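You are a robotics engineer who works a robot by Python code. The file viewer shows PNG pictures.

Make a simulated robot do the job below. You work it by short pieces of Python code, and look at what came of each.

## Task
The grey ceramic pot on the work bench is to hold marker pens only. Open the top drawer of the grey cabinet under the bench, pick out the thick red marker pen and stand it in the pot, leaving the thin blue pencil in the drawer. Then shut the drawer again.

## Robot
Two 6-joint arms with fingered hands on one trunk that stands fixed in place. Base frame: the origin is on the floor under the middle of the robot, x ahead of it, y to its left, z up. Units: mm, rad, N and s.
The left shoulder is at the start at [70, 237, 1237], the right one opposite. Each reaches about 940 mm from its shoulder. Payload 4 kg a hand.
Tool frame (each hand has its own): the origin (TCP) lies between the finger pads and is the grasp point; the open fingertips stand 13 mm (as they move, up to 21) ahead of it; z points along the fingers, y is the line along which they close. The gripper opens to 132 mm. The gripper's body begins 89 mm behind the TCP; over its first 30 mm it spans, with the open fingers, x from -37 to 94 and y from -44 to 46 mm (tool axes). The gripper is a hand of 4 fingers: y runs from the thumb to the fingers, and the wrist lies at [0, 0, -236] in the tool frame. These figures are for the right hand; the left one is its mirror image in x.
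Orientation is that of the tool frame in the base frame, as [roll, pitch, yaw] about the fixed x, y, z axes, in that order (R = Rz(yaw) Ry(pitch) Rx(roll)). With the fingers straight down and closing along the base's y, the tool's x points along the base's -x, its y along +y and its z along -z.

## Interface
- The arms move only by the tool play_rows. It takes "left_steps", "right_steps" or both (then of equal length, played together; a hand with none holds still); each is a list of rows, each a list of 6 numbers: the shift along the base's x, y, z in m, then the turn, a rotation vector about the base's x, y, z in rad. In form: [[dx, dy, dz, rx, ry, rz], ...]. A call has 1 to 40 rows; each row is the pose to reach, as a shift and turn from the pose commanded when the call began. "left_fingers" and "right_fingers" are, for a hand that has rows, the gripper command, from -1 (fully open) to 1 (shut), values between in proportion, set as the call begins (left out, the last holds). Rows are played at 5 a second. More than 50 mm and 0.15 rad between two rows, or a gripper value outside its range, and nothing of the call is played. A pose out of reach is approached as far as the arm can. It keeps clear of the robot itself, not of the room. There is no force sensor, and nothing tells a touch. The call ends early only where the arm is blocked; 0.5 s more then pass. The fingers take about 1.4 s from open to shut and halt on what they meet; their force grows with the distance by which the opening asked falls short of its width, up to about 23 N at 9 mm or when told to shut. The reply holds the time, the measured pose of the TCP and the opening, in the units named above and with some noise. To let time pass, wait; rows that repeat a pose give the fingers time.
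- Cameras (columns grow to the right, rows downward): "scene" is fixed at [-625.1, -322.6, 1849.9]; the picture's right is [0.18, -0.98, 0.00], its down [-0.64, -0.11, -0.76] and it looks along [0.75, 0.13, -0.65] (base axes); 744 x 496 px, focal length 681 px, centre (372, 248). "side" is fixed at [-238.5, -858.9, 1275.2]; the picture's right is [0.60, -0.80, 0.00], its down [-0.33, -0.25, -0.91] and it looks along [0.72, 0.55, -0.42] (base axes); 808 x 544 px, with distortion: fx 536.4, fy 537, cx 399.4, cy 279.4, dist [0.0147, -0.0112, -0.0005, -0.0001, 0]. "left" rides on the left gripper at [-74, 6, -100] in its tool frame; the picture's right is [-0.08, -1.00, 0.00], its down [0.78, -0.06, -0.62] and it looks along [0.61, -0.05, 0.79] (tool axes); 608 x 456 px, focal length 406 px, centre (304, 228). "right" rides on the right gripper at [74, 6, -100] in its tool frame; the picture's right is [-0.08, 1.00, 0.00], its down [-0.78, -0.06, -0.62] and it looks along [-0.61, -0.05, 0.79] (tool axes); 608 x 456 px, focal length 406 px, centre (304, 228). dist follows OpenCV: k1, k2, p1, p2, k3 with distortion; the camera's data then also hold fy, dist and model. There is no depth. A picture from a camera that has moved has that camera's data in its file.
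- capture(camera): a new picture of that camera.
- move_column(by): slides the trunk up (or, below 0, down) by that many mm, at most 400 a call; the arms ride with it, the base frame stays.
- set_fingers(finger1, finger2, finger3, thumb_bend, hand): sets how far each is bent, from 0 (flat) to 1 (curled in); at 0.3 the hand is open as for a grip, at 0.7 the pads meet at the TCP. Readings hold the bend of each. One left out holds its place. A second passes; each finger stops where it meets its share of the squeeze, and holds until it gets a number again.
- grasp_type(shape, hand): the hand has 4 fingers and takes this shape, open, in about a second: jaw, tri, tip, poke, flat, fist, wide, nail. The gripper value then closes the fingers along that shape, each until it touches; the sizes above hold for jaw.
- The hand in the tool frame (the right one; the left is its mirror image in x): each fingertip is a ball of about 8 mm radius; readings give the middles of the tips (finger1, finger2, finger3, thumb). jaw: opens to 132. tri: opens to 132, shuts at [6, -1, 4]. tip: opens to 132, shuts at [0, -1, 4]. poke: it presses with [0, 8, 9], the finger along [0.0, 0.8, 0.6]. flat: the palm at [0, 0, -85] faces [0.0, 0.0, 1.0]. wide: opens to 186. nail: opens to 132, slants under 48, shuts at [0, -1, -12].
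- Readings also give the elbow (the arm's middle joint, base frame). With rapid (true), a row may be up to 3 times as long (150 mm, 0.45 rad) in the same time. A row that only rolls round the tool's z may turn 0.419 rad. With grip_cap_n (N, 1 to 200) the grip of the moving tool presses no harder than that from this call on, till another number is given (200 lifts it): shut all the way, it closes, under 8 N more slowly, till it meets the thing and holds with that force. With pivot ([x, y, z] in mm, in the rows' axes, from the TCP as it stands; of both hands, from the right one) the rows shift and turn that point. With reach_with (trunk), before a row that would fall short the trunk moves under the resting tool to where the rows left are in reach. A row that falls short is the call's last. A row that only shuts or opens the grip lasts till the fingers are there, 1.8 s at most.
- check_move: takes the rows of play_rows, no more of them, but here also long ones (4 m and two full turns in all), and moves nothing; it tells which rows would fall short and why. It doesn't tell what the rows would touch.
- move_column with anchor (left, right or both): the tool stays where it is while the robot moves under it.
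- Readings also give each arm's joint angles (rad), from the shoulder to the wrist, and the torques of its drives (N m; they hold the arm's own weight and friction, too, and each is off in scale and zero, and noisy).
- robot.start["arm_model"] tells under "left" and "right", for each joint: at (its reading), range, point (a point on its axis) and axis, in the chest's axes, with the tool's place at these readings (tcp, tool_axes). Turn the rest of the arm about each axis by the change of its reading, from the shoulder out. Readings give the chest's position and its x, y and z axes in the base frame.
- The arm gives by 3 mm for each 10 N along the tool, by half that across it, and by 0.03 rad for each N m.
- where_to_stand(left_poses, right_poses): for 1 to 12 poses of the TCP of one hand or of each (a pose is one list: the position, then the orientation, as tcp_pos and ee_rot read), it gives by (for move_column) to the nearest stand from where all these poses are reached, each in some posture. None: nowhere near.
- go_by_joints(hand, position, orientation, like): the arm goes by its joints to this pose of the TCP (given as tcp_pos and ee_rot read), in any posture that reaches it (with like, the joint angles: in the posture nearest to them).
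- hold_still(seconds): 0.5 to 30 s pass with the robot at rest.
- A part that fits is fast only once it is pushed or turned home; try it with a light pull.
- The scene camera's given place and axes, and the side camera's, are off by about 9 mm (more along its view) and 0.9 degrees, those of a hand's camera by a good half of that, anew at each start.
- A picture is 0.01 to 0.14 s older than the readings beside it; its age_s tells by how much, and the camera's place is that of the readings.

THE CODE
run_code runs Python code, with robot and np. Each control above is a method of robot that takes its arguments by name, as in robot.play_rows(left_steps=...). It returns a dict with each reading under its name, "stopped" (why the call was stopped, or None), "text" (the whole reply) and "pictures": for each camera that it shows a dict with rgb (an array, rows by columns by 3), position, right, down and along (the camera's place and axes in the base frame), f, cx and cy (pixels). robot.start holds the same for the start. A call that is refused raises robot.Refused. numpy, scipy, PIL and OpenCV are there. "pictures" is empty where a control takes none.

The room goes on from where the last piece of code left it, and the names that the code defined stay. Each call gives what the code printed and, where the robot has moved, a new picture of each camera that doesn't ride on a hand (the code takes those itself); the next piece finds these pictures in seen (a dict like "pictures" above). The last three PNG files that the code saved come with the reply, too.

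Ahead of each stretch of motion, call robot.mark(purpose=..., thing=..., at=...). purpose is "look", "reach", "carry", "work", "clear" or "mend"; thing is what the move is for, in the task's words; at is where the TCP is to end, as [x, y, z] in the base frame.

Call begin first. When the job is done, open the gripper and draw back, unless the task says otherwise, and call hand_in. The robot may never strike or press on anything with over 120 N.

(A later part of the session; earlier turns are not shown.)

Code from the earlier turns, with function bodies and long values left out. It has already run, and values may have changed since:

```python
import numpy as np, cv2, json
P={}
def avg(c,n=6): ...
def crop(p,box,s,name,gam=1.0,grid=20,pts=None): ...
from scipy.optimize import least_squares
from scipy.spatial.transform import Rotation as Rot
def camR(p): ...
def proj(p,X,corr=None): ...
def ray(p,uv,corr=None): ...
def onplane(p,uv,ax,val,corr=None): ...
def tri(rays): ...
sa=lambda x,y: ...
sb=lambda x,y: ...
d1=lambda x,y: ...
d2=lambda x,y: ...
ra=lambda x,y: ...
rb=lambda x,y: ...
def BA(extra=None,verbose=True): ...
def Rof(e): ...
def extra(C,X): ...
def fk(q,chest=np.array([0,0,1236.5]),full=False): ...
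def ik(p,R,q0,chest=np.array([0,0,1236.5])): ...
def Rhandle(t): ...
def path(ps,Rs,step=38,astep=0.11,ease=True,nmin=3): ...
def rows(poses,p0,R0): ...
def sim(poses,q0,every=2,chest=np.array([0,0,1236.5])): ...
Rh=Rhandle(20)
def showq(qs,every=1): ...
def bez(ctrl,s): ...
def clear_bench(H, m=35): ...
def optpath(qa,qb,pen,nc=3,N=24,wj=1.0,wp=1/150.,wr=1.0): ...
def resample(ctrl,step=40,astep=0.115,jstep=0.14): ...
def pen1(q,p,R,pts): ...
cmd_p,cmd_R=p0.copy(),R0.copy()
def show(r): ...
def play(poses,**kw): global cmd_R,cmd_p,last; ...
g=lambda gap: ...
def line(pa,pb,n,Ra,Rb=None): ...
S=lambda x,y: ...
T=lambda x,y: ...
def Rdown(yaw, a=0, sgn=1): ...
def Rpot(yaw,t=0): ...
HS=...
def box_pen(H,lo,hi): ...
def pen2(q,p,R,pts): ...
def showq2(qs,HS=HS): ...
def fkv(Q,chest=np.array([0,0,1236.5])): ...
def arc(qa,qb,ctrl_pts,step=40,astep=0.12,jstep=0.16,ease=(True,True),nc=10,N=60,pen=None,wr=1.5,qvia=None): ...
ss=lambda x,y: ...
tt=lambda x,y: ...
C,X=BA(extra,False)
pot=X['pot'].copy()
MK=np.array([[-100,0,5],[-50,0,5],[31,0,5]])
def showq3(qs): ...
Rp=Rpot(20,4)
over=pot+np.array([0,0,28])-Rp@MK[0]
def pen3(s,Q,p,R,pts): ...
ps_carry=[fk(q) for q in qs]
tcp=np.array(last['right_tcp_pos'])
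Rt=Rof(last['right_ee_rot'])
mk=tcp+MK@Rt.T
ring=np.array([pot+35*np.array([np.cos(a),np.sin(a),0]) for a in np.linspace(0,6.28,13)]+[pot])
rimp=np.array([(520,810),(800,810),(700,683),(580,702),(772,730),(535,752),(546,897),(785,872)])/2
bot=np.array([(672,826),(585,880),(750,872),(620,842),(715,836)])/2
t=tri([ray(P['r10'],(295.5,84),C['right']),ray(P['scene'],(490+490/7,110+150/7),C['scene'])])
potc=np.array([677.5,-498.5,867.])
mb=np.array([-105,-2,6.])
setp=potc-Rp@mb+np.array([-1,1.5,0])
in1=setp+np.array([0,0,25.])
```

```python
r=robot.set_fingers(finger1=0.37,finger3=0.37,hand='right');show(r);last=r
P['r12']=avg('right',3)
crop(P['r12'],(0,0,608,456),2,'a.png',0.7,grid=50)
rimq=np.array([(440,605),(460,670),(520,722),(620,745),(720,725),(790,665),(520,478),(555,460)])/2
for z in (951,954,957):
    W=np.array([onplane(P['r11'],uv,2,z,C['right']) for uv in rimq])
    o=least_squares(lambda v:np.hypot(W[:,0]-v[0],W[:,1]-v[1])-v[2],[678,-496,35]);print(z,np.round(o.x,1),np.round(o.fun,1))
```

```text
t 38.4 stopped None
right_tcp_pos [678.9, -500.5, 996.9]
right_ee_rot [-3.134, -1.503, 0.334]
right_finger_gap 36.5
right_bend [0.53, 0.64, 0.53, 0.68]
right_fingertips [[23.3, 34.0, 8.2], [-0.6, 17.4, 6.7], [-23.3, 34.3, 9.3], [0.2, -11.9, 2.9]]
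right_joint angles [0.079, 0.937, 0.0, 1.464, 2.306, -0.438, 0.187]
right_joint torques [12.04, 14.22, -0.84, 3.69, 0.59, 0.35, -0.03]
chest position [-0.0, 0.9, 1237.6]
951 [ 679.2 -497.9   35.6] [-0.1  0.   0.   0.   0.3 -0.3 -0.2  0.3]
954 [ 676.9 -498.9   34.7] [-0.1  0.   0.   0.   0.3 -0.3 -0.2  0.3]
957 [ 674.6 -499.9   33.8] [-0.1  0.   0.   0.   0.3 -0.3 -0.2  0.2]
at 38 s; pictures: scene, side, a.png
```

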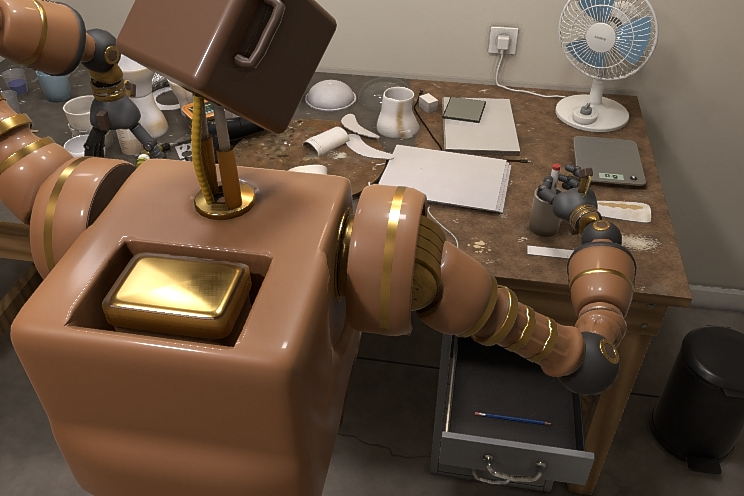

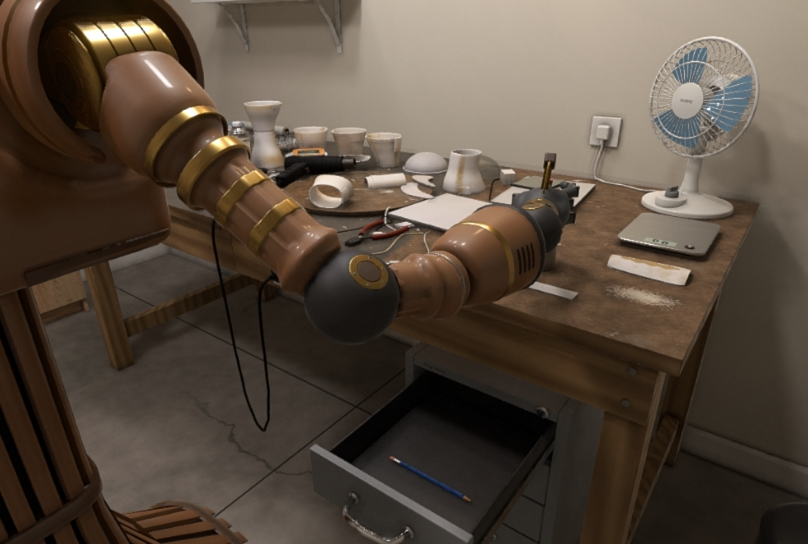

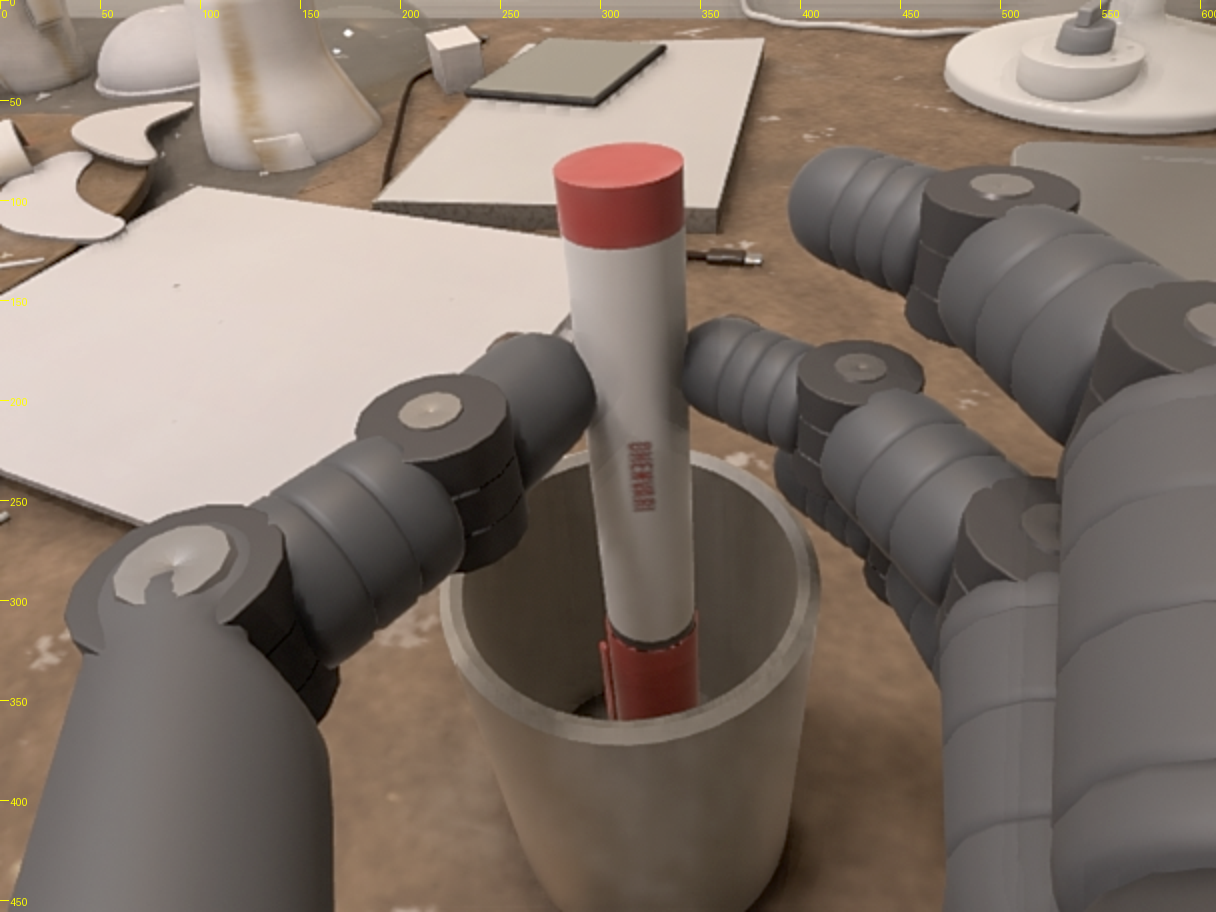

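```python
print(last['text'])
P['r13']=avg('right',3)
print(np.abs(P['r13']['rgb'].astype(float)-P['r12']['rgb']).mean())
crop(P['r13'],(0,0,608,456),2,'a.png',0.7,grid=50)
```

```text
time: 38.4
left_tcp_pos: [436.3, 369.4, 1103.2]
left_ee_rot: [-3.141, 0.0, -3.14]
left_finger_gap: 131.6
left_shape: jaw
left_bend: [0.3, 0.3, 0.3, 0.3]
left_fingertips: [[-23.2, 74.4, 4.8], [0.4, 74.2, 4.8], [23.4, 73.9, 5.0], [0.4, -75.8, 3.4]]
left_joint angles: [-0.175, 2.463, 0.0, 2.103, -0.826, 1.004, -1.182]
left_joint torques: [12.27, 10.4, -1.28, -6.25, -0.21, 0.02, 0.05]
left_elbow: [148.3, 460.3, 1504.0]
right_tcp_pos: [678.9, -500.5, 996.9]
right_ee_rot: [-3.134, -1.503, 0.334]
right_finger_gap: 36.5
right_shape: fingers
right_bend: [0.53, 0.64, 0.53, 0.68]
right_fingertips: [[23.3, 34.0, 8.2], [-0.6, 17.4, 6.7], [-23.3, 34.3, 9.3], [0.2, -11.9, 2.9]]
right_joint angles: [0.079, 0.937, 0.0, 1.464, 2.306, -0.438, 0.187]
right_joint torques: [12.04, 14.22, -0.84, 3.69, 0.59, 0.35, -0.03]
right_elbow: [117.3, -528.0, 1028.5]
trunk travel left (down, up): [-719.0, 221.0]
chest position: [-0.0, 0.9, 1237.6]
chest axes: [[1.0, 0.0, -0.0003], [0.0, 1.0, 0.0001], [0.0003, -0.0001, 1.0]]
1.4212113342566943
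at 38 s; pictures: a.png
```

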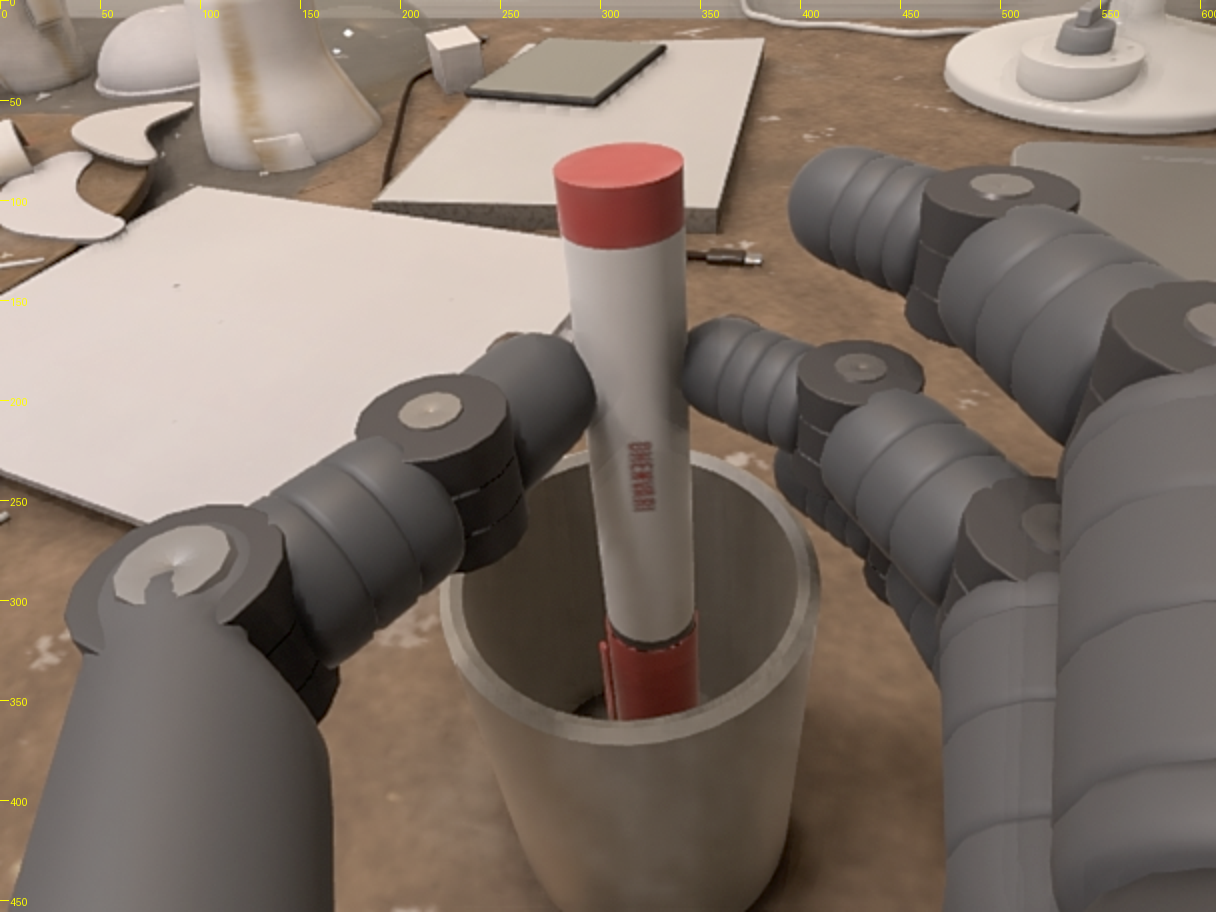

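```python
r=robot.set_fingers(finger1=0.3,finger3=0.3,hand='right');show(r);last=r
P['r13']=avg('right',3)
crop(P['r13'],(0,0,608,456),2,'a.png',0.7,grid=50)
```

```text
t 39.3 stopped None
right_tcp_pos [678.9, -500.5, 996.9]
right_ee_rot [-3.134, -1.503, 0.336]
right_finger_gap 57.5
right_bend [0.4, 0.64, 0.4, 0.68]
right_fingertips [[23.4, 57.0, 6.5], [-0.6, 17.4, 6.7], [-22.3, 55.4, 6.6], [0.2, -11.9, 2.9]]
right_joint angles [0.079, 0.937, 0.0, 1.464, 2.306, -0.438, 0.187]
right_joint torques [11.9, 13.72, -0.98, 3.59, 0.57, 0.35, 0.0]
chest position [-0.0, 0.9, 1237.6]
at 39 s; pictures: scene, side, a.png
```

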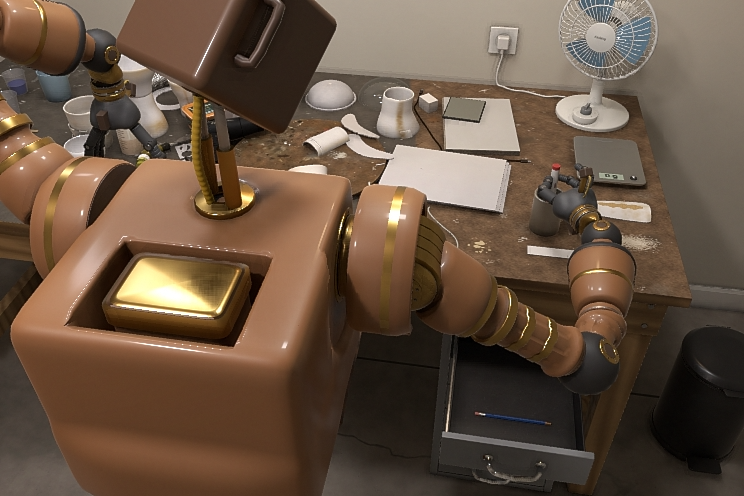

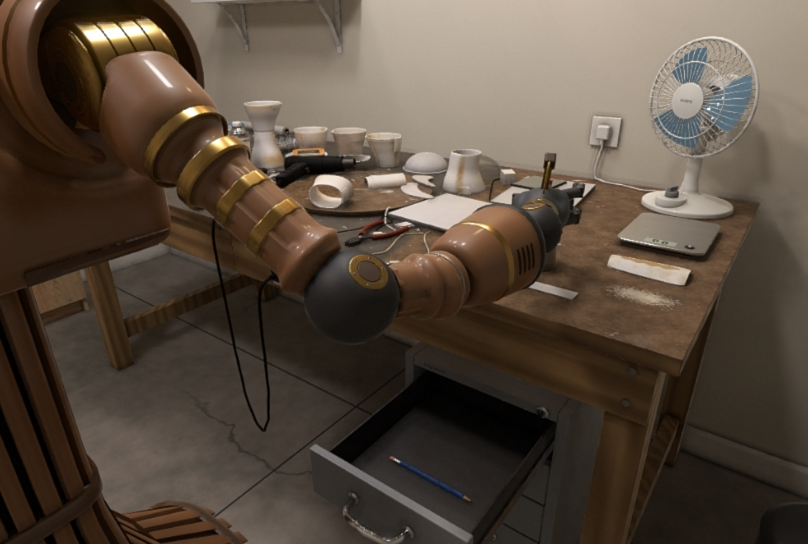

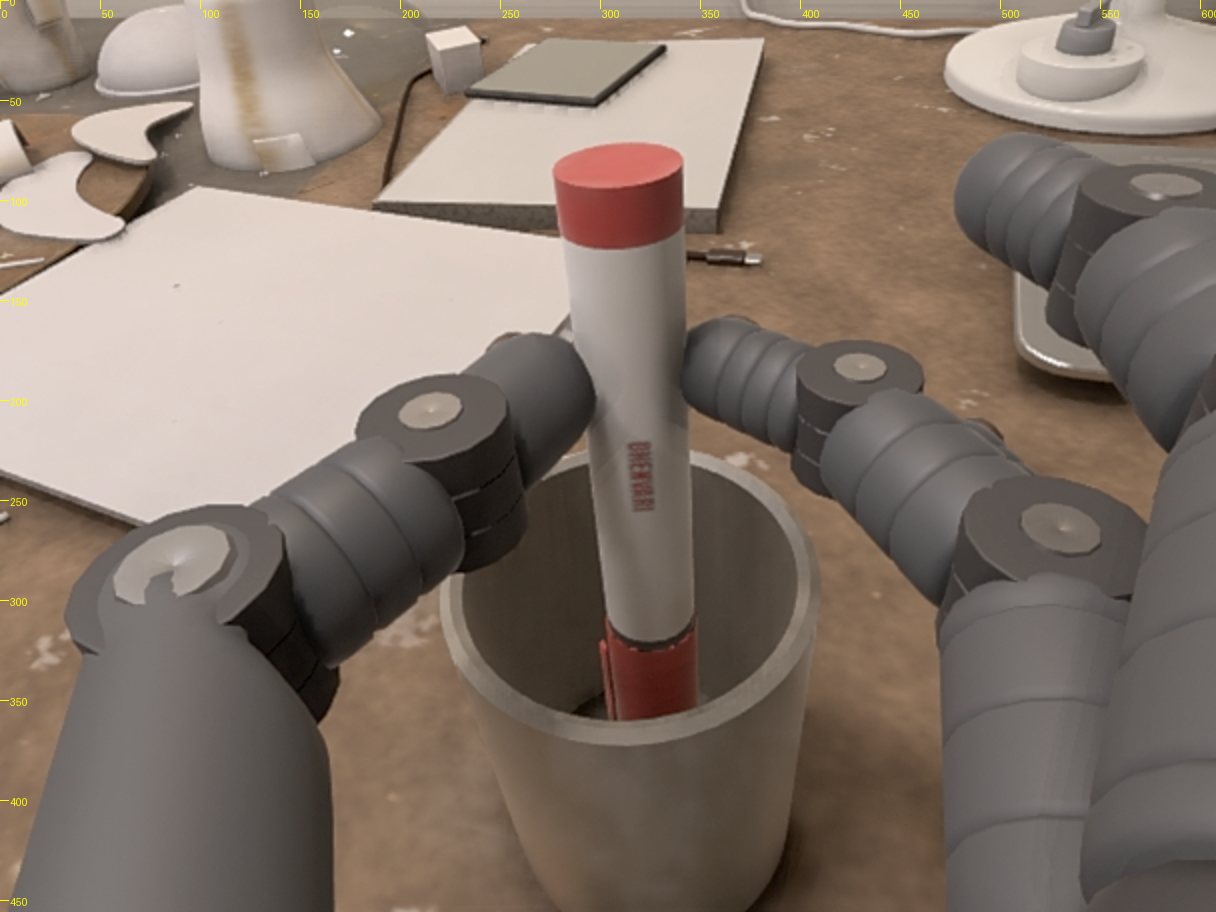

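```python
r=play(line(cmd_p,setp,5,Rp))
P['r14']=avg('right',3)
crop(P['r14'],(0,0,608,456),2,'a.png',0.7,grid=50)
crop(avg('scene'),(490,130,620,260),7,'c.png',0.7)
```

```text
t 40.8 stopped None
right_tcp_pos [681.0, -498.4, 972.6]
right_ee_rot [-3.139, -1.503, 0.344]
right_finger_gap 59.4
right_bend [0.39, 0.64, 0.39, 0.68]
right_fingertips [[22.6, 58.6, 6.6], [-0.6, 17.4, 6.7], [-23.7, 59.1, 7.0], [0.2, -11.9, 2.9]]
right_joint angles [0.089, 0.881, 0.0, 1.412, 2.321, -0.471, 0.106]
right_joint torques [11.36, 13.1, -0.99, 3.82, 0.72, 0.24, -0.08]
chest position [-0.3, 1.0, 1237.6]
err [2.6 0.  0.4] [ 0.001 -0.002 -0.002]
at 41 s; pictures: scene, side, a.png, c.png
```

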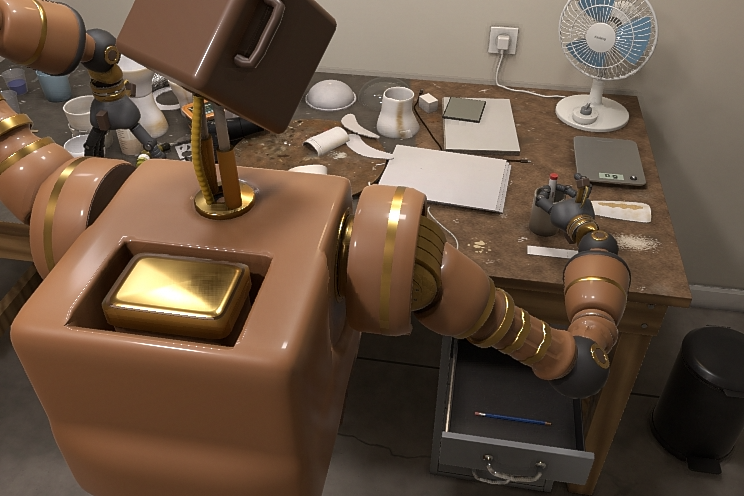

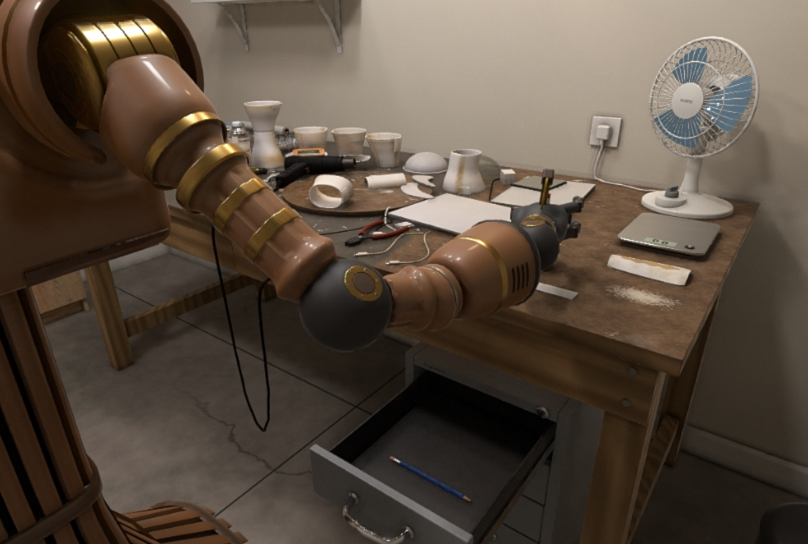

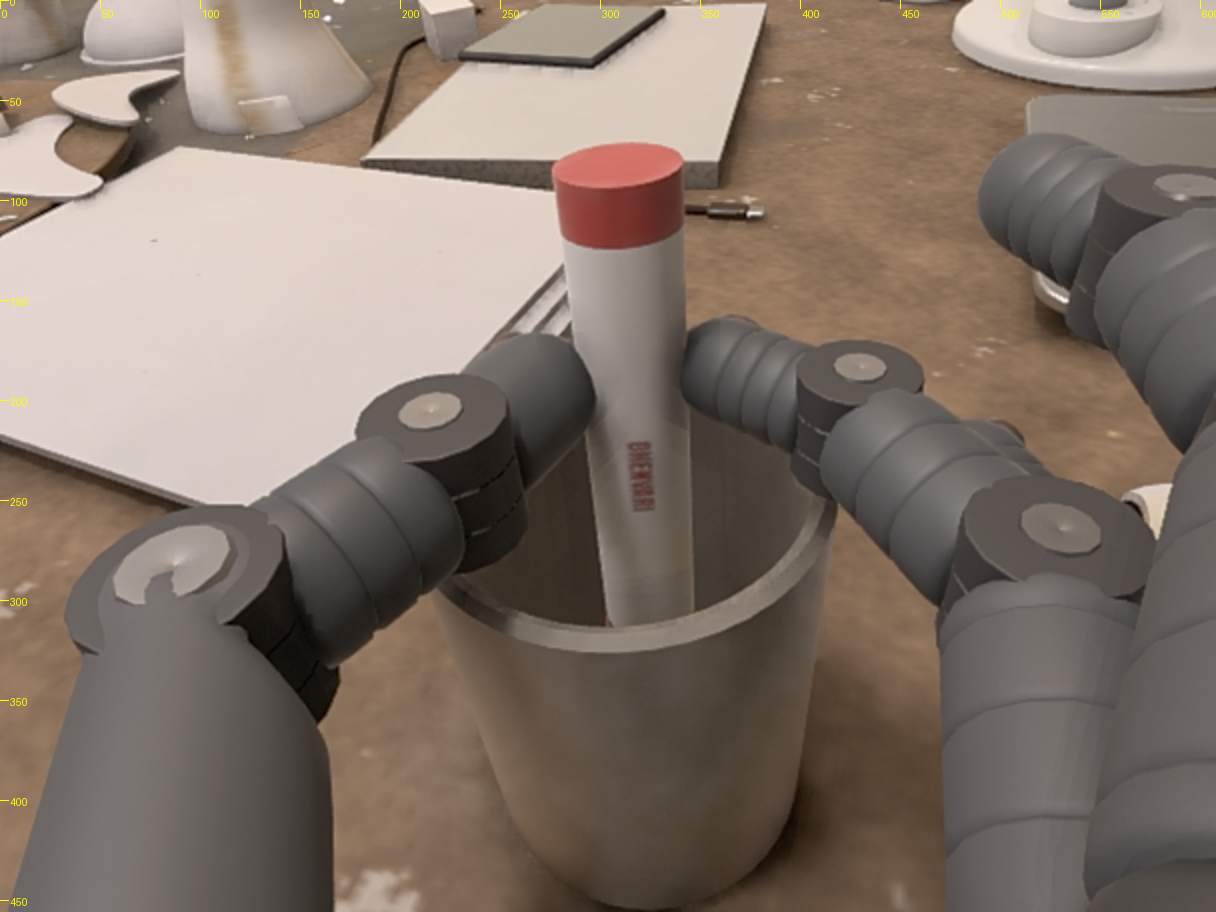

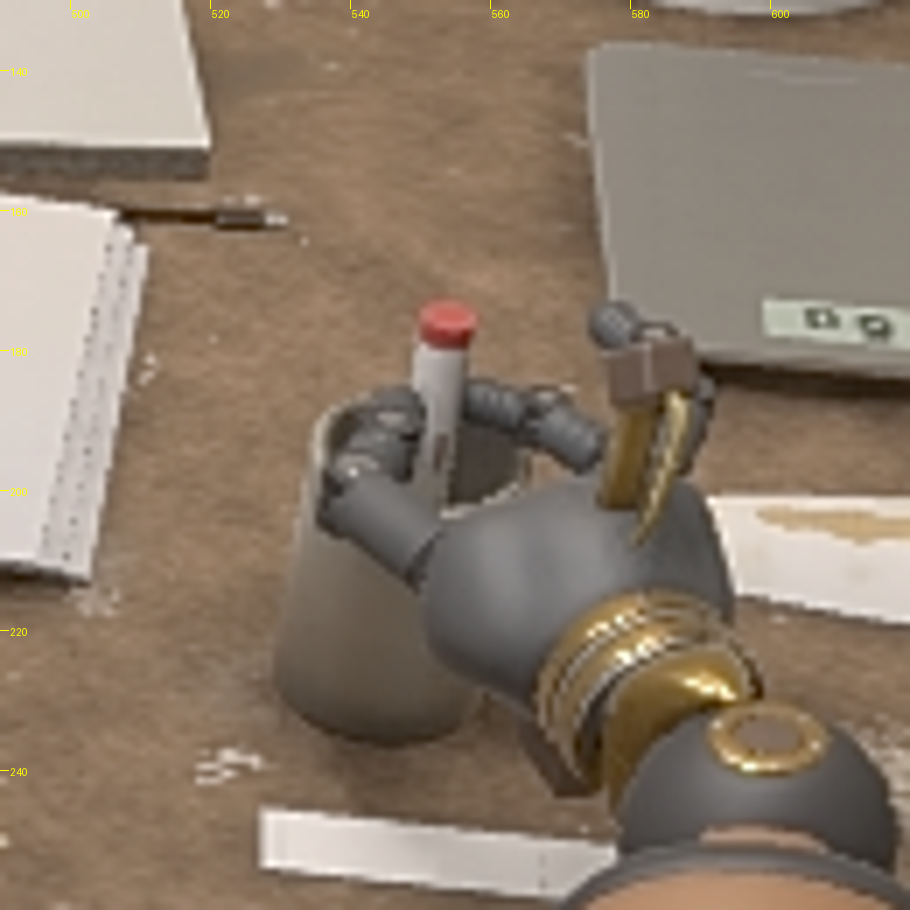

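```python
robot.mark(purpose='clear',thing='red marker pen',at=[float(v) for v in setp])
r=robot.set_fingers(finger2=0.4,thumb_bend=0.4,hand='right');show(r);last=r
P['r15']=avg('right',2)
crop(P['r15'],(0,0,608,456),2,'a.png',0.7,grid=50)
crop(avg('scene'),(490,130,620,260),7,'c.png',0.7)
```

```text
t 42.1 stopped None
right_tcp_pos [680.8, -498.3, 972.1]
right_ee_rot [-3.131, -1.501, 0.336]
right_finger_gap 108.3
right_bend [0.32, 0.49, 0.32, 0.44]
right_fingertips [[23.9, 70.3, 5.8], [0.3, 41.0, 7.4], [-22.5, 70.9, 6.1], [0.1, -50.1, 6.2]]
right_joint angles [0.087, 0.881, 0.0, 1.412, 2.323, -0.471, 0.106]
right_joint torques [12.03, 13.4, -1.0, 3.89, 0.6, 0.25, 0.0]
chest position [-0.1, 1.0, 1237.6]
at 44 s; pictures: scene, side, a.png, c.png
```

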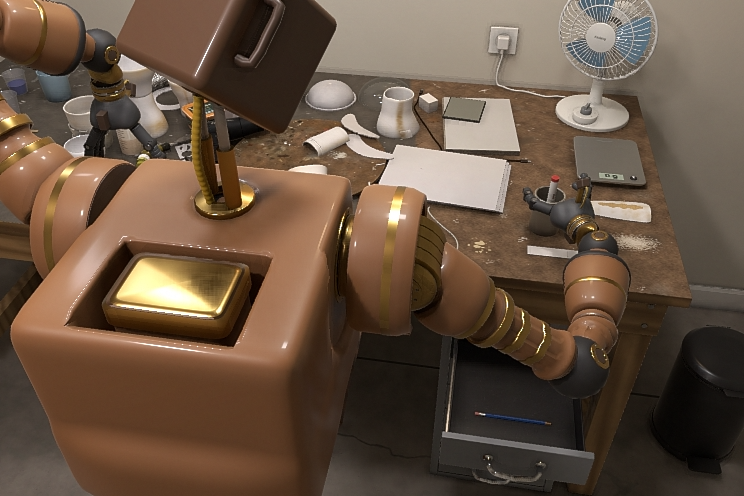

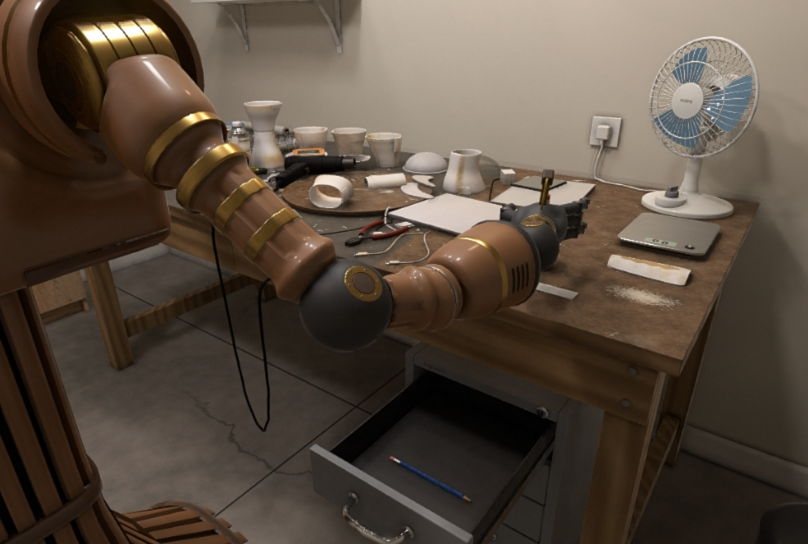

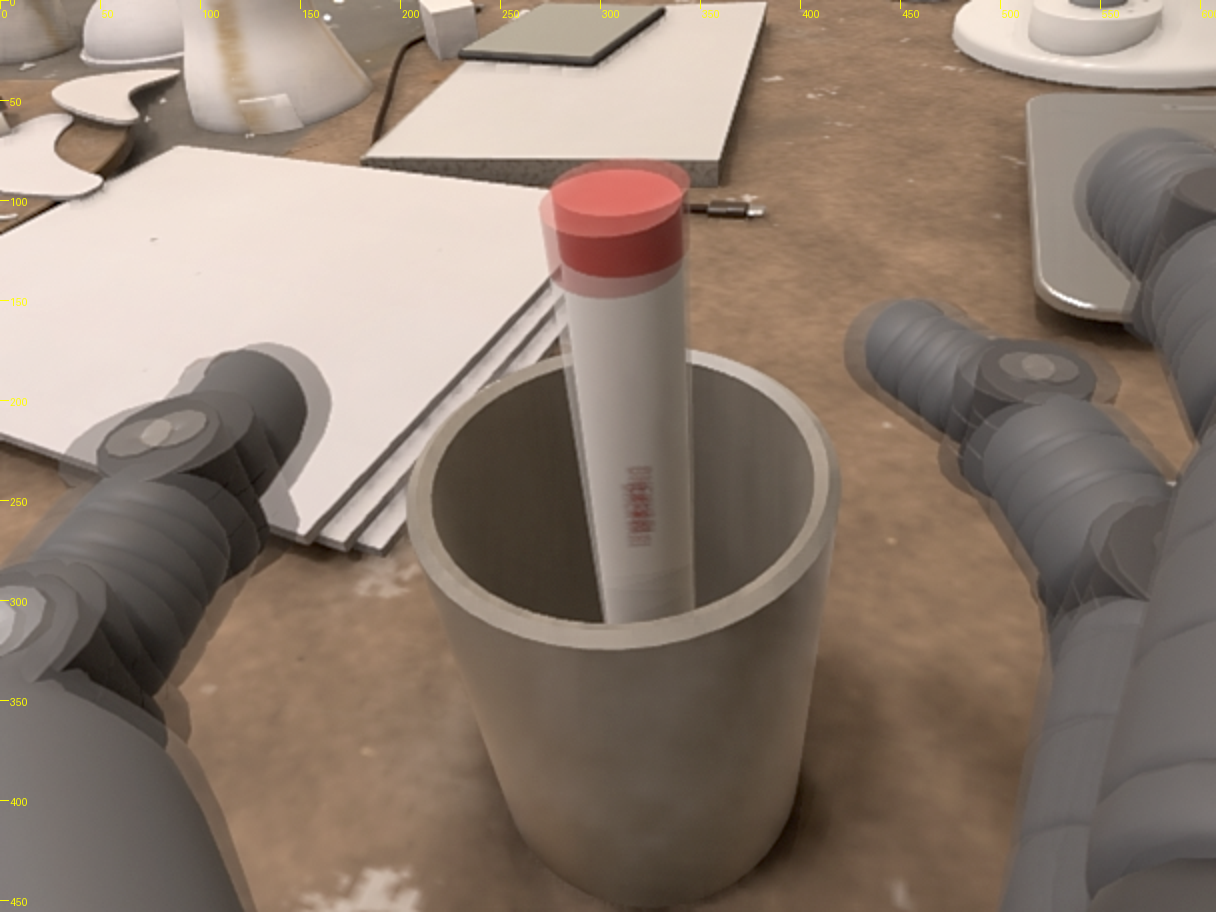

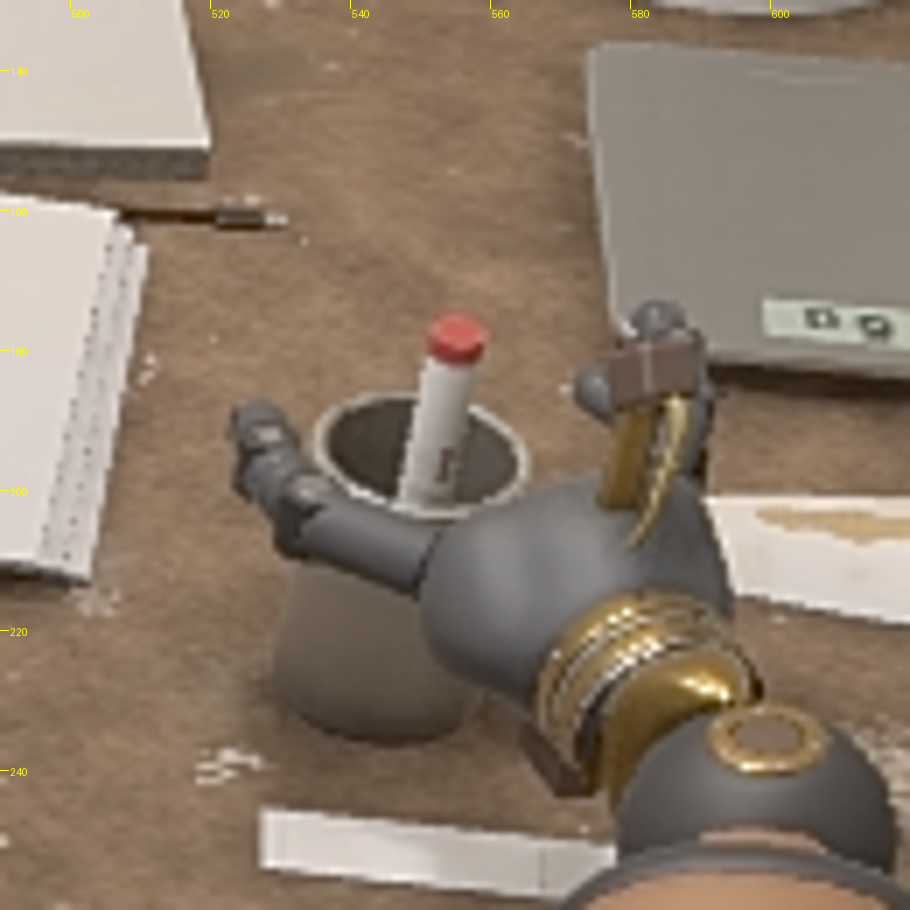

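```python
ret=setp-Rp[:,2]*95+np.array([0,0,12])
q_ret,e=ik(ret,Rp,last['right_joint angles']);print(np.round(q_ret,2),e)
front=np.array([150,-469.5,589.])
q_front,e=ik(front,Rh,[-0.83,0.46,0,1.14,0.25,0.9,0.25]);print(np.round(q_front,2),e)
def pen4(s,Q,p,R,pts):
    H=(p[:,None,:]+np.einsum('nij,kj->nki',R,HS)).reshape(-1,3)
    fore=np.concatenate([pts[5]*(1-a)+pts[3]*a for a in (0,.2,.35)])
    return np.r_[np.r_[box_pen(H,[455,-1500,700],[1500,1500,895]),box_pen(H,[190,-1500,0],[1500,1500,672]),box_pen(fore,[410,-1500,660],[1500,1500,960])]*0.03,np.maximum(0,Q[:,1]-1.35)*3,np.maximum(0,-1.08-Q[:,0])*3]
qs=arc(q_ret,q_front,[[430,-560,1000],[300,-520,900],[120,-480,800],[115,-470,640]],step=40,astep=0.125,jstep=0.17,pen=pen4,wr=1.0)
for i,q in enumerate(qs):
    p,R,pts=fk(q,full=True);H=p+HS@R.T;m=H[:,0]>480;m2=H[:,2]<645
    print(i,np.round(q,2),np.round(p),'z',np.round(R[:,2],2),'zmin bench',round(H[m,2].min()) if m.any() else None,'xmax low',round(H[m2,0].max()) if m2.any() else None,'wr',np.round(pts[5]),'el',np.round(pts[3]))
ps_ret=line(cmd_p,ret,5,Rp);ps_front=[fk(q) for q in qs]
print(robot.check_move(right_steps=rows((ps_ret+ps_front)[:40],cmd_p,cmd_R))['text'])
```

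```text
0.18  1.25  0.    1.35  1.95 -1.78  0.41] [ 452. -518.  982.] z [ 0.01  0.67 -0.74] zmin bench 967 xmax low None wr [ 448. -676. 1157.] el [ 121. -577. 1131.]
26 [ 0.13  1.27  0.    1.32  2.05 -1.81  0.45] [ 433. -519.  983.] z [-0.03  0.72 -0.69] zmin bench 978 xmax low None wr [ 439. -690. 1146.] el [ 115. -579. 1137.]
27 [ 0.07  1.3   0.    1.28  2.15 -1.84  0.49] [ 415. -521.  984.] z [-0.06  0.77 -0.63] zmin bench 990 xmax low None wr [ 428. -704. 1134.] el [ 108. -582. 1144.]
28 [-0.    1.33  0.    1.25  2.25 -1.84  0.53] [ 400. -525.  983.] z [-0.06  0.81 -0.58] zmin bench 1066 xmax low None wr [ 415. -718. 1119.] el [ 101. -585. 1152.]
29 [-0.1   1.37  0.    1.23  2.35 -1.81  0.57] [ 390. -529.  977.] z [-0.04  0.84 -0.53] zmin bench 1050 xmax low None wr [ 401. -729. 1103.] el [  94. -588. 1162.]
30 [-0.2   1.4   0.    1.22  2.43 -1.73  0.61] [ 388. -531.  961.] z [ 0.01  0.86 -0.52] zmin bench 1027 xmax low None wr [ 387. -734. 1084.] el [  88. -590. 1171.]
31 [-0.31  1.42  0.    1.24  2.49 -1.59  0.64] [ 393. -531.  934.] z [ 0.08  0.84 -0.54] zmin bench 997 xmax low None wr [ 375. -729. 1061.] el [  83. -591. 1176.]
32 [-0.4   1.43  0.    1.28  2.52 -1.42  0.66] [ 402. -528.  901.] z [ 0.15  0.8  -0.58] zmin bench 965 xmax low None wr [ 365. -717. 1037.] el [  79. -592. 1178.]
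33 [-0.48  1.43  0.    1.33  2.52 -1.25  0.67] [ 409. -524.  869.] z [ 0.22  0.75 -0.62] zmin bench 937 xmax low None wr [ 356. -701. 1015.] el [  75. -592. 1178.]
34 [-0.54  1.43  0.    1.39  2.52 -1.09  0.68] [ 415. -520.  839.] z [ 0.29  0.69 -0.66] zmin bench 913 xmax low None wr [ 346. -683.  995.] el [  70. -591. 1176.]
35 [-0.6   1.42  0.    1.45  2.51 -0.92  0.69] [ 419. -516.  812.] z [ 0.35  0.63 -0.7 ] zmin bench 893 xmax low None wr [ 336. -663.  976.] el [  65. -591. 1174.]
36 [-0.65  1.41  0.    1.51  2.49 -0.75  0.7 ] [ 422. -512.  789.] z [ 0.42  0.55 -0.72] zmin bench None xmax low None wr [ 324. -643.  959.] el [  59. -590. 1171.]
37 [-0.7   1.39  0.    1.57  2.47 -0.58  0.7 ] [ 424. -508.  771.] z [ 0.48  0.48 -0.73] zmin bench None xmax low None wr [ 311. -621.  944.] el [  53. -589. 1168.]
38 [-0.74  1.38  0.    1.63  2.45 -0.41  0.71] [ 425. -504.  757.] z [ 0.54  0.4  -0.74] zmin bench None xmax low None wr [ 297. -599.  931.] el [  46. -588. 1164.]
39 [-0.78  1.36  0.    1.69  2.43 -0.24  0.71] [ 425. -500.  748.] z [ 0.6   0.32 -0.73] zmin bench None xmax low None wr [ 283. -576.  920.] el [  38. -587. 1161.]
40 [-0.83  1.34  0.    1.76  2.4  -0.07  0.71] [ 424. -496.  745.] z [ 0.66  0.24 -0.71] zmin bench None xmax low None wr [ 267. -553.  912.] el [  30. -585. 1158.]
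41 [-0.86  1.32  0.    1.82  2.37  0.1   0.71] [ 422. -493.  747.] z [ 0.72  0.16 -0.67] zmin bench None xmax low None wr [ 251. -530.  906.] el [  21. -583. 1154.]
42 [-0.9   1.29  0.    1.89  2.35  0.27  0.71] [ 418. -490.  753.] z [ 0.77  0.07 -0.63] zmin bench None xmax low None wr [ 235. -507.  902.] el [  12. -581. 1151.]
43 [-0.94  1.26  0.    1.96  2.31  0.44  0.7 ] [ 413. -489.  765.] z [ 0.82 -0.02 -0.57] zmin bench None xmax low None wr [ 219. -484.  901.] el [   1. -578. 1148.]
44 [-0.97  1.23  0.    2.02  2.28  0.61  0.7 ] [ 405. -489.  781.] z [ 0.85 -0.12 -0.51] zmin bench None xmax low None wr [ 204. -461.  902.] el [ -10. -575. 1144.]
45 [-1.    1.2   0.    2.09  2.25  0.77  0.69] [ 394. -490.  801.] z [ 0.87 -0.22 -0.44] zmin bench None xmax low None wr [ 188. -439.  905.] el [ -22. -571. 1141.]
46 [-1.03  1.17  0.    2.15  2.22  0.93  0.68] [ 380. -493.  822.] z [ 0.87 -0.32 -0.37] zmin bench None xmax low None wr [ 174. -418.  910.] el [ -35. -566. 1138.]
47 [-1.06  1.13  0.    2.21  2.19  1.07  0.67] [ 363. -498.  844.] z [ 0.85 -0.42 -0.31] zmin bench None xmax low None wr [ 161. -399.  917.] el [ -49. -560. 1134.]
48 [-1.08  1.08  0.    2.27  2.16  1.21  0.65] [ 343. -503.  865.] z [ 0.82 -0.52 -0.25] zmin bench None xmax low None wr [ 150. -381.  924.] el [ -64. -553. 1130.]
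49 [-1.1   1.02  0.    2.32  2.14  1.33  0.62] [ 320. -509.  883.] z [ 0.76 -0.61 -0.2 ] zmin bench None xmax low None wr [ 139. -364.  931.] el [ -82. -543. 1123.]
50 [-1.1   0.94  0.    2.36  2.11  1.42  0.58] [ 293. -516.  896.] z [ 0.69 -0.7  -0.17] zmin bench None xmax low None wr [ 130. -349.  937.] el [-104. -527. 1114.]
51 [-1.09  0.81  0.    2.37  2.09  1.45  0.51] [ 264. -519.  892.] z [ 0.6  -0.78 -0.18] zmin bench None xmax low None wr [ 122. -335.  934.] el [-136. -495. 1094.]
52 [-1.05  0.64  0.    2.31  2.05  1.33  0.41] [ 251. -514.  859.] z [ 0.57 -0.79 -0.22] zmin bench None xmax low None wr [ 117. -327.  911.] el [-164. -450. 1066.]
53 [-1.03  0.5   0.    2.22  1.94  1.18  0.33] [ 241. -506.  824.] z [ 0.58 -0.78 -0.24] zmin bench None xmax low None wr [ 103. -322.  879.] el [-183. -409. 1048.]
54 [-1.04  0.42  0.    2.14  1.81  1.12  0.29] [ 225. -501.  806.] z [ 0.6  -0.77 -0.21] zmin bench None xmax low None wr [  83. -319.  855.] el [-196. -384. 1044.]
55 [-1.05  0.38  0.    2.08  1.69  1.08  0.28] [ 210. -498.  796.] z [ 0.62 -0.77 -0.17] zmin bench None xmax low None wr [  63. -317.  837.] el [-204. -369. 1045.]
56 [-1.07  0.35  0.    2.02  1.57  1.07  0.27] [ 196. -495.  787.] z [ 0.65 -0.75 -0.14] zmin bench None xmax low None wr [  43. -317.  820.] el [-211. -358. 1047.]
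57 [-1.08  0.33  0.    1.96  1.45  1.05  0.26] [ 183. -491.  778.] z [ 0.68 -0.73 -0.12] zmin bench None xmax low None wr [  23. -319.  805.] el [-215. -352. 1049.]
58 [-1.09  0.32  0.    1.89  1.35  1.04  0.26] [ 173. -487.  766.] z [ 0.71 -0.69 -0.1 ] zmin bench None xmax low None wr [   4. -324.  789.] el [-217. -348. 1050.]
59 [-1.08  0.31  0.    1.82  1.25  1.03  0.26] [ 165. -484.  751.] z [ 0.75 -0.65 -0.09] zmin bench None xmax low None wr [ -13. -330.  773.] el [-217. -346. 1049.]
60 [-1.07  0.31  0.    1.74  1.15  1.01  0.26] [ 158. -482.  735.] z [ 0.79 -0.6  -0.1 ] zmin bench None xmax low None wr [ -29. -339.  758.] el [-215. -347. 1046.]
61 [-1.06  0.32  0.    1.66  1.06  1.    0.26] [ 152. -480.  718.] z [ 0.83 -0.55 -0.11] zmin bench None xmax low None wr [ -43. -350.  743.] el [-211. -350. 1042.]
62 [-1.04  0.33  0.    1.58  0.96  0.99  0.26] [ 148. -479.  700.] z [ 0.86 -0.49 -0.13] zmin bench None xmax low 114 wr [ -56. -363.  730.] el [-206. -354. 1038.]
63 [-1.02  0.35  0.    1.5   0.87  0.98  0.26] [ 144. -478.  683.] z [ 0.89 -0.43 -0.15] zmin bench None xmax low 143 wr [ -67. -376.  718.] el [-201. -358. 1033.]
64 [-1.    0.36  0.    1.43  0.78  0.97  0.26] [ 141. -476.  668.] z [ 0.92 -0.36 -0.17] zmin bench None xmax low 164 wr [ -76. -391.  708.] el [-195. -363. 1029.]
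65 [-0.98  0.38  0.    1.36  0.68  0.96  0.26] [ 138. -474.  653.] z [ 0.93 -0.29 -0.2 ] zmin bench None xmax low 157 wr [ -83. -405.  700.] el [-189. -368. 1024.]
66 [-0.95  0.39  0.    1.3   0.58  0.96  0.25] [ 137. -472.  638.] z [ 0.95 -0.22 -0.23] zmin bench None xmax low 150 wr [ -87. -420.  692.] el [-182. -373. 1019.]
67 [-0.92  0.41  0.    1.24  0.48  0.95  0.25] [ 138. -470.  623.] z [ 0.95 -0.15 -0.26] zmin bench None xmax low 146 wr [ -88. -435.  685.] el [-173. -379. 1013.]
68 [-0.88  0.43  0.    1.17  0.37  0.94  0.25] [ 141. -468.  607.] z [ 0.95 -0.07 -0.3 ] zmin bench None xmax low 169 wr [ -84. -451.  678.] el [-163. -385. 1005.]
69 [-0.85  0.44  0.    1.13  0.29  0.93  0.25] [ 147. -469.  595.] z [ 0.94 -0.02 -0.33] zmin bench None xmax low 173 wr [ -77. -464.  673.] el [-153. -389.  999.]
70 [-0.83  0.45  0.    1.1   0.25  0.92  0.25] [ 150. -469.  589.] z [ 0.94  0.   -0.34] zmin bench None xmax low 176 wr [ -72. -470.  670.] el [-147. -391.  995.]
right hand would fall short: row 3, 4, 5, 6, 7, 8, 9, 10, 11, 12 (row 3: joint 4 at its end (1 is at the shoulder); short by 11.0 mm and 0.0 rad; another posture of the arm reaches the last pose; with reach_with the robot looks for a place from which the rows are in reach)
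right fingertips at the last pose, as now bent (base frame): [[457.0, -570.0, 797.0], [432.0, -559.0, 798.0], [415.0, -570.0, 779.0], [401.0, -477.0, 873.0]]
at 44 s; pictures: scene, side
```

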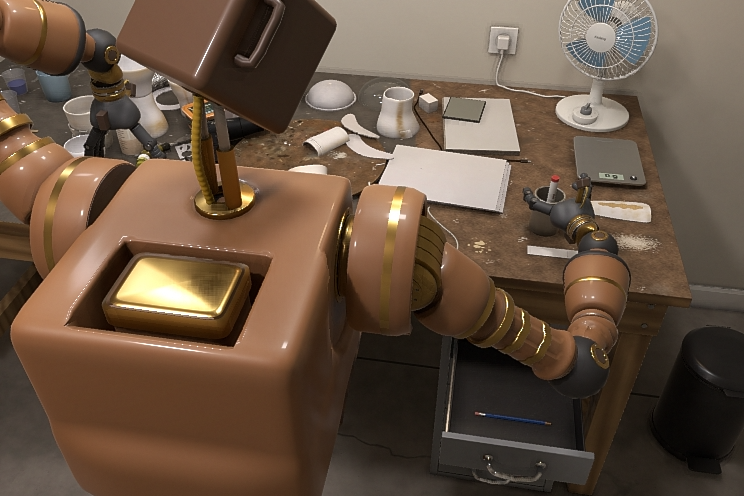

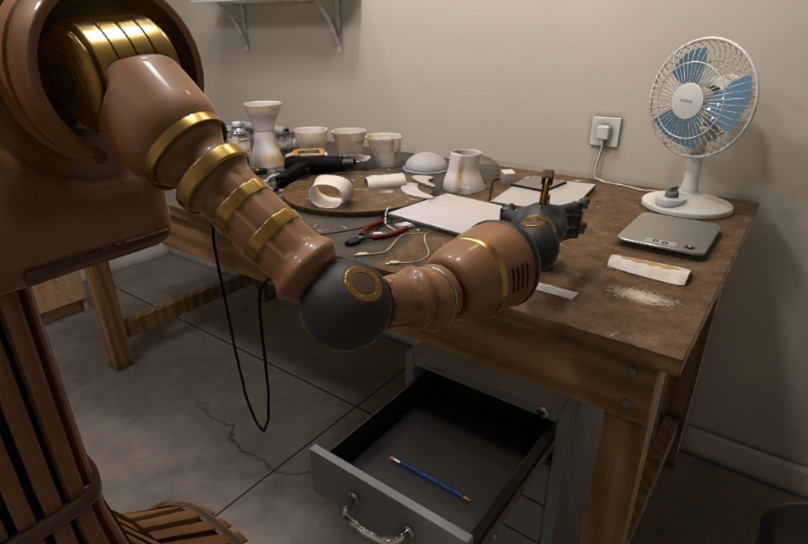

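```python
qn=np.array(last['right_joint angles'])
q=sim([(setp-Rp[:,2]*d,Rp) for d in range(0,120,20)],qn,1)
q0,_=ik(setp,Rp,qn)
def pen5(s,Q,p,R,pts):
    # keep the hand's attitude while it is still round the pot
    w=np.clip(1-np.linalg.norm(p-setp,axis=1)/110,0,1)
    return np.r_[(Rot.from_matrix(R@Rp.T).as_rotvec()*w[:,None]).ravel()*1.5]
qs=arc(q0,q_front,[setp-Rp[:,2]*200+np.array([0,0,25]),[380,-545,960],[260,-510,880],[120,-480,800],[115,-470,640]],step=40,astep=0.125,jstep=0.17,pen=pen5,wr=1.5,nc=12)
def showq4(qs):
  for i,q in enumerate(qs):
    p,R,pts=fk(q,full=True);H=p+HS@R.T;m=H[:,0]>480;m2=H[:,2]<645
    print(i,np.round(q,2),np.round(p),'z',np.round(R[:,2],2),'zmin bench',round(H[m,2].min()) if m.any() else None,'xmax low',round(H[m2,0].max()) if m2.any() else None,'wr',np.round(pts[5]),'el',np.round(pts[3]))
showq4(qs)
print(robot.check_move(right_steps=rows([fk(q) for q in qs][:40],cmd_p,cmd_R))['text'])
```

```text
0 [ 678. -498.  972.] [ 0.09  0.88  0.    1.41  2.32 -0.47  0.11] 0.0 elb [ 121. -513. 1013.] wr [ 457. -579.  989.]
1 [ 660. -505.  974.] [ 0.01  0.95  0.    1.45  2.49 -0.44  0.01] 0.0 elb [ 102. -528. 1029.] wr [ 438. -586.  990.]
2 [ 641. -512.  975.] [-0.09  1.03  0.    1.49  2.72 -0.42 -0.15] 0.0 elb [  85. -544. 1050.] wr [ 419. -593.  991.]
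3 [ 622. -519.  976.] [-0.19  1.12  0.    1.53  3.01 -0.41 -0.37] 0.0 elb [  71. -559. 1077.] wr [ 401. -599.  993.]
4 [ 603. -526.  978.] [-0.32  1.23  0.    1.56  3.38 -0.43 -0.65] 0.0 elb [  62. -574. 1112.] wr [ 382. -606.  994.]
5 [ 585. -533.  979.] [-0.5   1.39  0.    1.59  3.83 -0.53 -0.98] 0.0 elb [  66. -589. 1164.] wr [ 363. -613.  996.]
0 [ 0.05  0.91  0.    1.46  2.31 -0.42  0.15] [ 673. -500.  974.] z [ 0.94  0.32 -0.09] zmin bench 915 xmax low None wr [ 450. -575.  994.] el [ 112. -520. 1020.]
1 [-0.03  0.97  0.    1.55  2.28 -0.29  0.21] [ 662. -503.  976.] z [ 0.96  0.26 -0.11] zmin bench 920 xmax low None wr [ 435. -565. 1003.] el [  95. -533. 1034.]
2 [-0.13  1.04  0.    1.65  2.25 -0.13  0.3 ] [ 648. -507.  976.] z [ 0.97  0.18 -0.13] zmin bench 922 xmax low None wr [ 418. -551. 1008.] el [  78. -546. 1054.]
3 [-0.22  1.1   0.    1.73  2.21  0.04  0.37] [ 634. -512.  976.] z [ 0.99  0.11 -0.13] zmin bench 922 xmax low None wr [ 401. -537. 1007.] el [  65. -557. 1073.]
4 [-0.31  1.16  0.    1.79  2.16  0.2   0.43] [ 619. -517.  976.] z [ 0.99  0.03 -0.11] zmin bench 921 xmax low None wr [ 385. -524. 1003.] el [  55. -565. 1090.]
5 [-0.4   1.2   0.    1.85  2.1   0.37  0.48] [ 603. -521.  977.] z [ 1.   -0.04 -0.08] zmin bench 918 xmax low None wr [ 368. -512.  996.] el [  48. -571. 1106.]
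6 [-0.49  1.24  0.    1.89  2.04  0.53  0.53] [ 585. -525.  979.] z [ 1.   -0.1  -0.02] zmin bench 915 xmax low None wr [ 349. -502.  985.] el [  43. -576. 1119.]
7 [-0.58  1.26  0.    1.92  1.96  0.7   0.57] [ 562. -529.  980.] z [ 0.99 -0.15  0.04] zmin bench 930 xmax low None wr [ 329. -495.  970.] el [  37. -578. 1129.]
8 [-0.67  1.27  0.    1.94  1.86  0.86  0.59] [ 534. -534.  980.] z [ 0.98 -0.18  0.12] zmin bench 925 xmax low None wr [ 304. -490.  951.] el [  29. -579. 1135.]
9 [-0.77  1.26  0.    1.94  1.74  1.02  0.61] [ 498. -537.  976.] z [ 0.96 -0.2   0.21] zmin bench 915 xmax low None wr [ 272. -489.  927.] el [  16. -578. 1137.]
10 [-0.86  1.23  0.    1.93  1.62  1.14  0.6 ] [ 460. -537.  967.] z [ 0.94 -0.2   0.27] zmin bench 924 xmax low None wr [ 238. -490.  903.] el [  -1. -574. 1135.]
11 [-0.93  1.18  0.    1.9   1.49  1.21  0.59] [ 423. -536.  954.] z [ 0.93 -0.19  0.31] zmin bench None xmax low None wr [ 203. -492.  882.] el [ -21. -568. 1130.]
12 [-0.99  1.12  0.    1.87  1.37  1.26  0.58] [ 388. -533.  940.] z [ 0.93 -0.16  0.33] zmin bench None xmax low None wr [ 168. -494.  862.] el [ -43. -559. 1125.]
13 [-1.03  1.05  0.    1.84  1.25  1.28  0.56] [ 353. -528.  923.] z [ 0.93 -0.14  0.33] zmin bench None xmax low None wr [ 132. -496.  844.] el [ -67. -548. 1119.]
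14 [-1.06  0.98  0.    1.79  1.14  1.29  0.54] [ 320. -522.  903.] z [ 0.94 -0.11  0.32] zmin bench None xmax low None wr [  98. -497.  827.] el [ -90. -534. 1112.]
15 [-1.09  0.91  0.    1.74  1.02  1.3   0.52] [ 288. -516.  882.] z [ 0.95 -0.08  0.3 ] zmin bench None xmax low None wr [  63. -497.  812.] el [-111. -519. 1106.]
16 [-1.1   0.83  0.    1.69  0.92  1.29  0.5 ] [ 258. -510.  858.] z [ 0.96 -0.06  0.26] zmin bench None xmax low None wr [  30. -495.  796.] el [-131. -502. 1099.]
17 [-1.1   0.76  0.    1.62  0.82  1.28  0.48] [ 230. -503.  832.] z [ 0.98 -0.04  0.21] zmin bench None xmax low None wr [  -1. -493.  782.] el [-147. -484. 1092.]
18 [-1.1   0.7   0.    1.56  0.72  1.26  0.45] [ 204. -496.  804.] z [ 0.99 -0.02  0.15] zmin bench None xmax low None wr [ -30. -491.  769.] el [-160. -468. 1085.]
19 [-1.09  0.65  0.    1.49  0.64  1.23  0.42] [ 181. -490.  774.] z [ 1.   -0.01  0.08] zmin bench None xmax low None wr [ -55. -488.  756.] el [-169. -453. 1077.]
20 [-1.07  0.6   0.    1.42  0.56  1.19  0.39] [ 161. -484.  741.] z [ 1.    0.   -0.01] zmin bench None xmax low None wr [ -75. -485.  743.] el [-175. -439. 1068.]
21 [-1.04  0.55  0.    1.35  0.48  1.14  0.36] [ 146. -479.  706.] z [ 1.    0.01 -0.09] zmin bench None xmax low 104 wr [ -89. -481.  728.] el [-177. -425. 1055.]
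22 [-0.99  0.51  0.    1.27  0.4   1.08  0.33] [ 138. -474.  668.] z [ 0.98  0.01 -0.18] zmin bench None xmax low 142 wr [ -95. -477.  711.] el [-174. -412. 1038.]
23 [-0.92  0.48  0.    1.19  0.33  1.01  0.29] [ 137. -471.  629.] z [ 0.96  0.01 -0.26] zmin bench None xmax low 138 wr [ -91. -473.  692.] el [-165. -401. 1019.]
24 [-0.86  0.45  0.    1.13  0.28  0.95  0.26] [ 144. -470.  601.] z [ 0.95  0.   -0.32] zmin bench None xmax low 169 wr [ -80. -470.  677.] el [-154. -394. 1003.]
25 [-0.83  0.45  0.    1.1   0.25  0.92  0.25] [ 150. -469.  589.] z [ 0.94  0.   -0.34] zmin bench None xmax low 176 wr [ -72. -470.  670.] el [-147. -391.  995.]
every row is in reach
right fingertips at the last pose, as now bent (base frame): [[180.0, -447.0, 657.0], [175.0, -470.0, 642.0], [180.0, -493.0, 657.0], [134.0, -470.0, 535.0]]
at 44 s; pictures: scene, side
```

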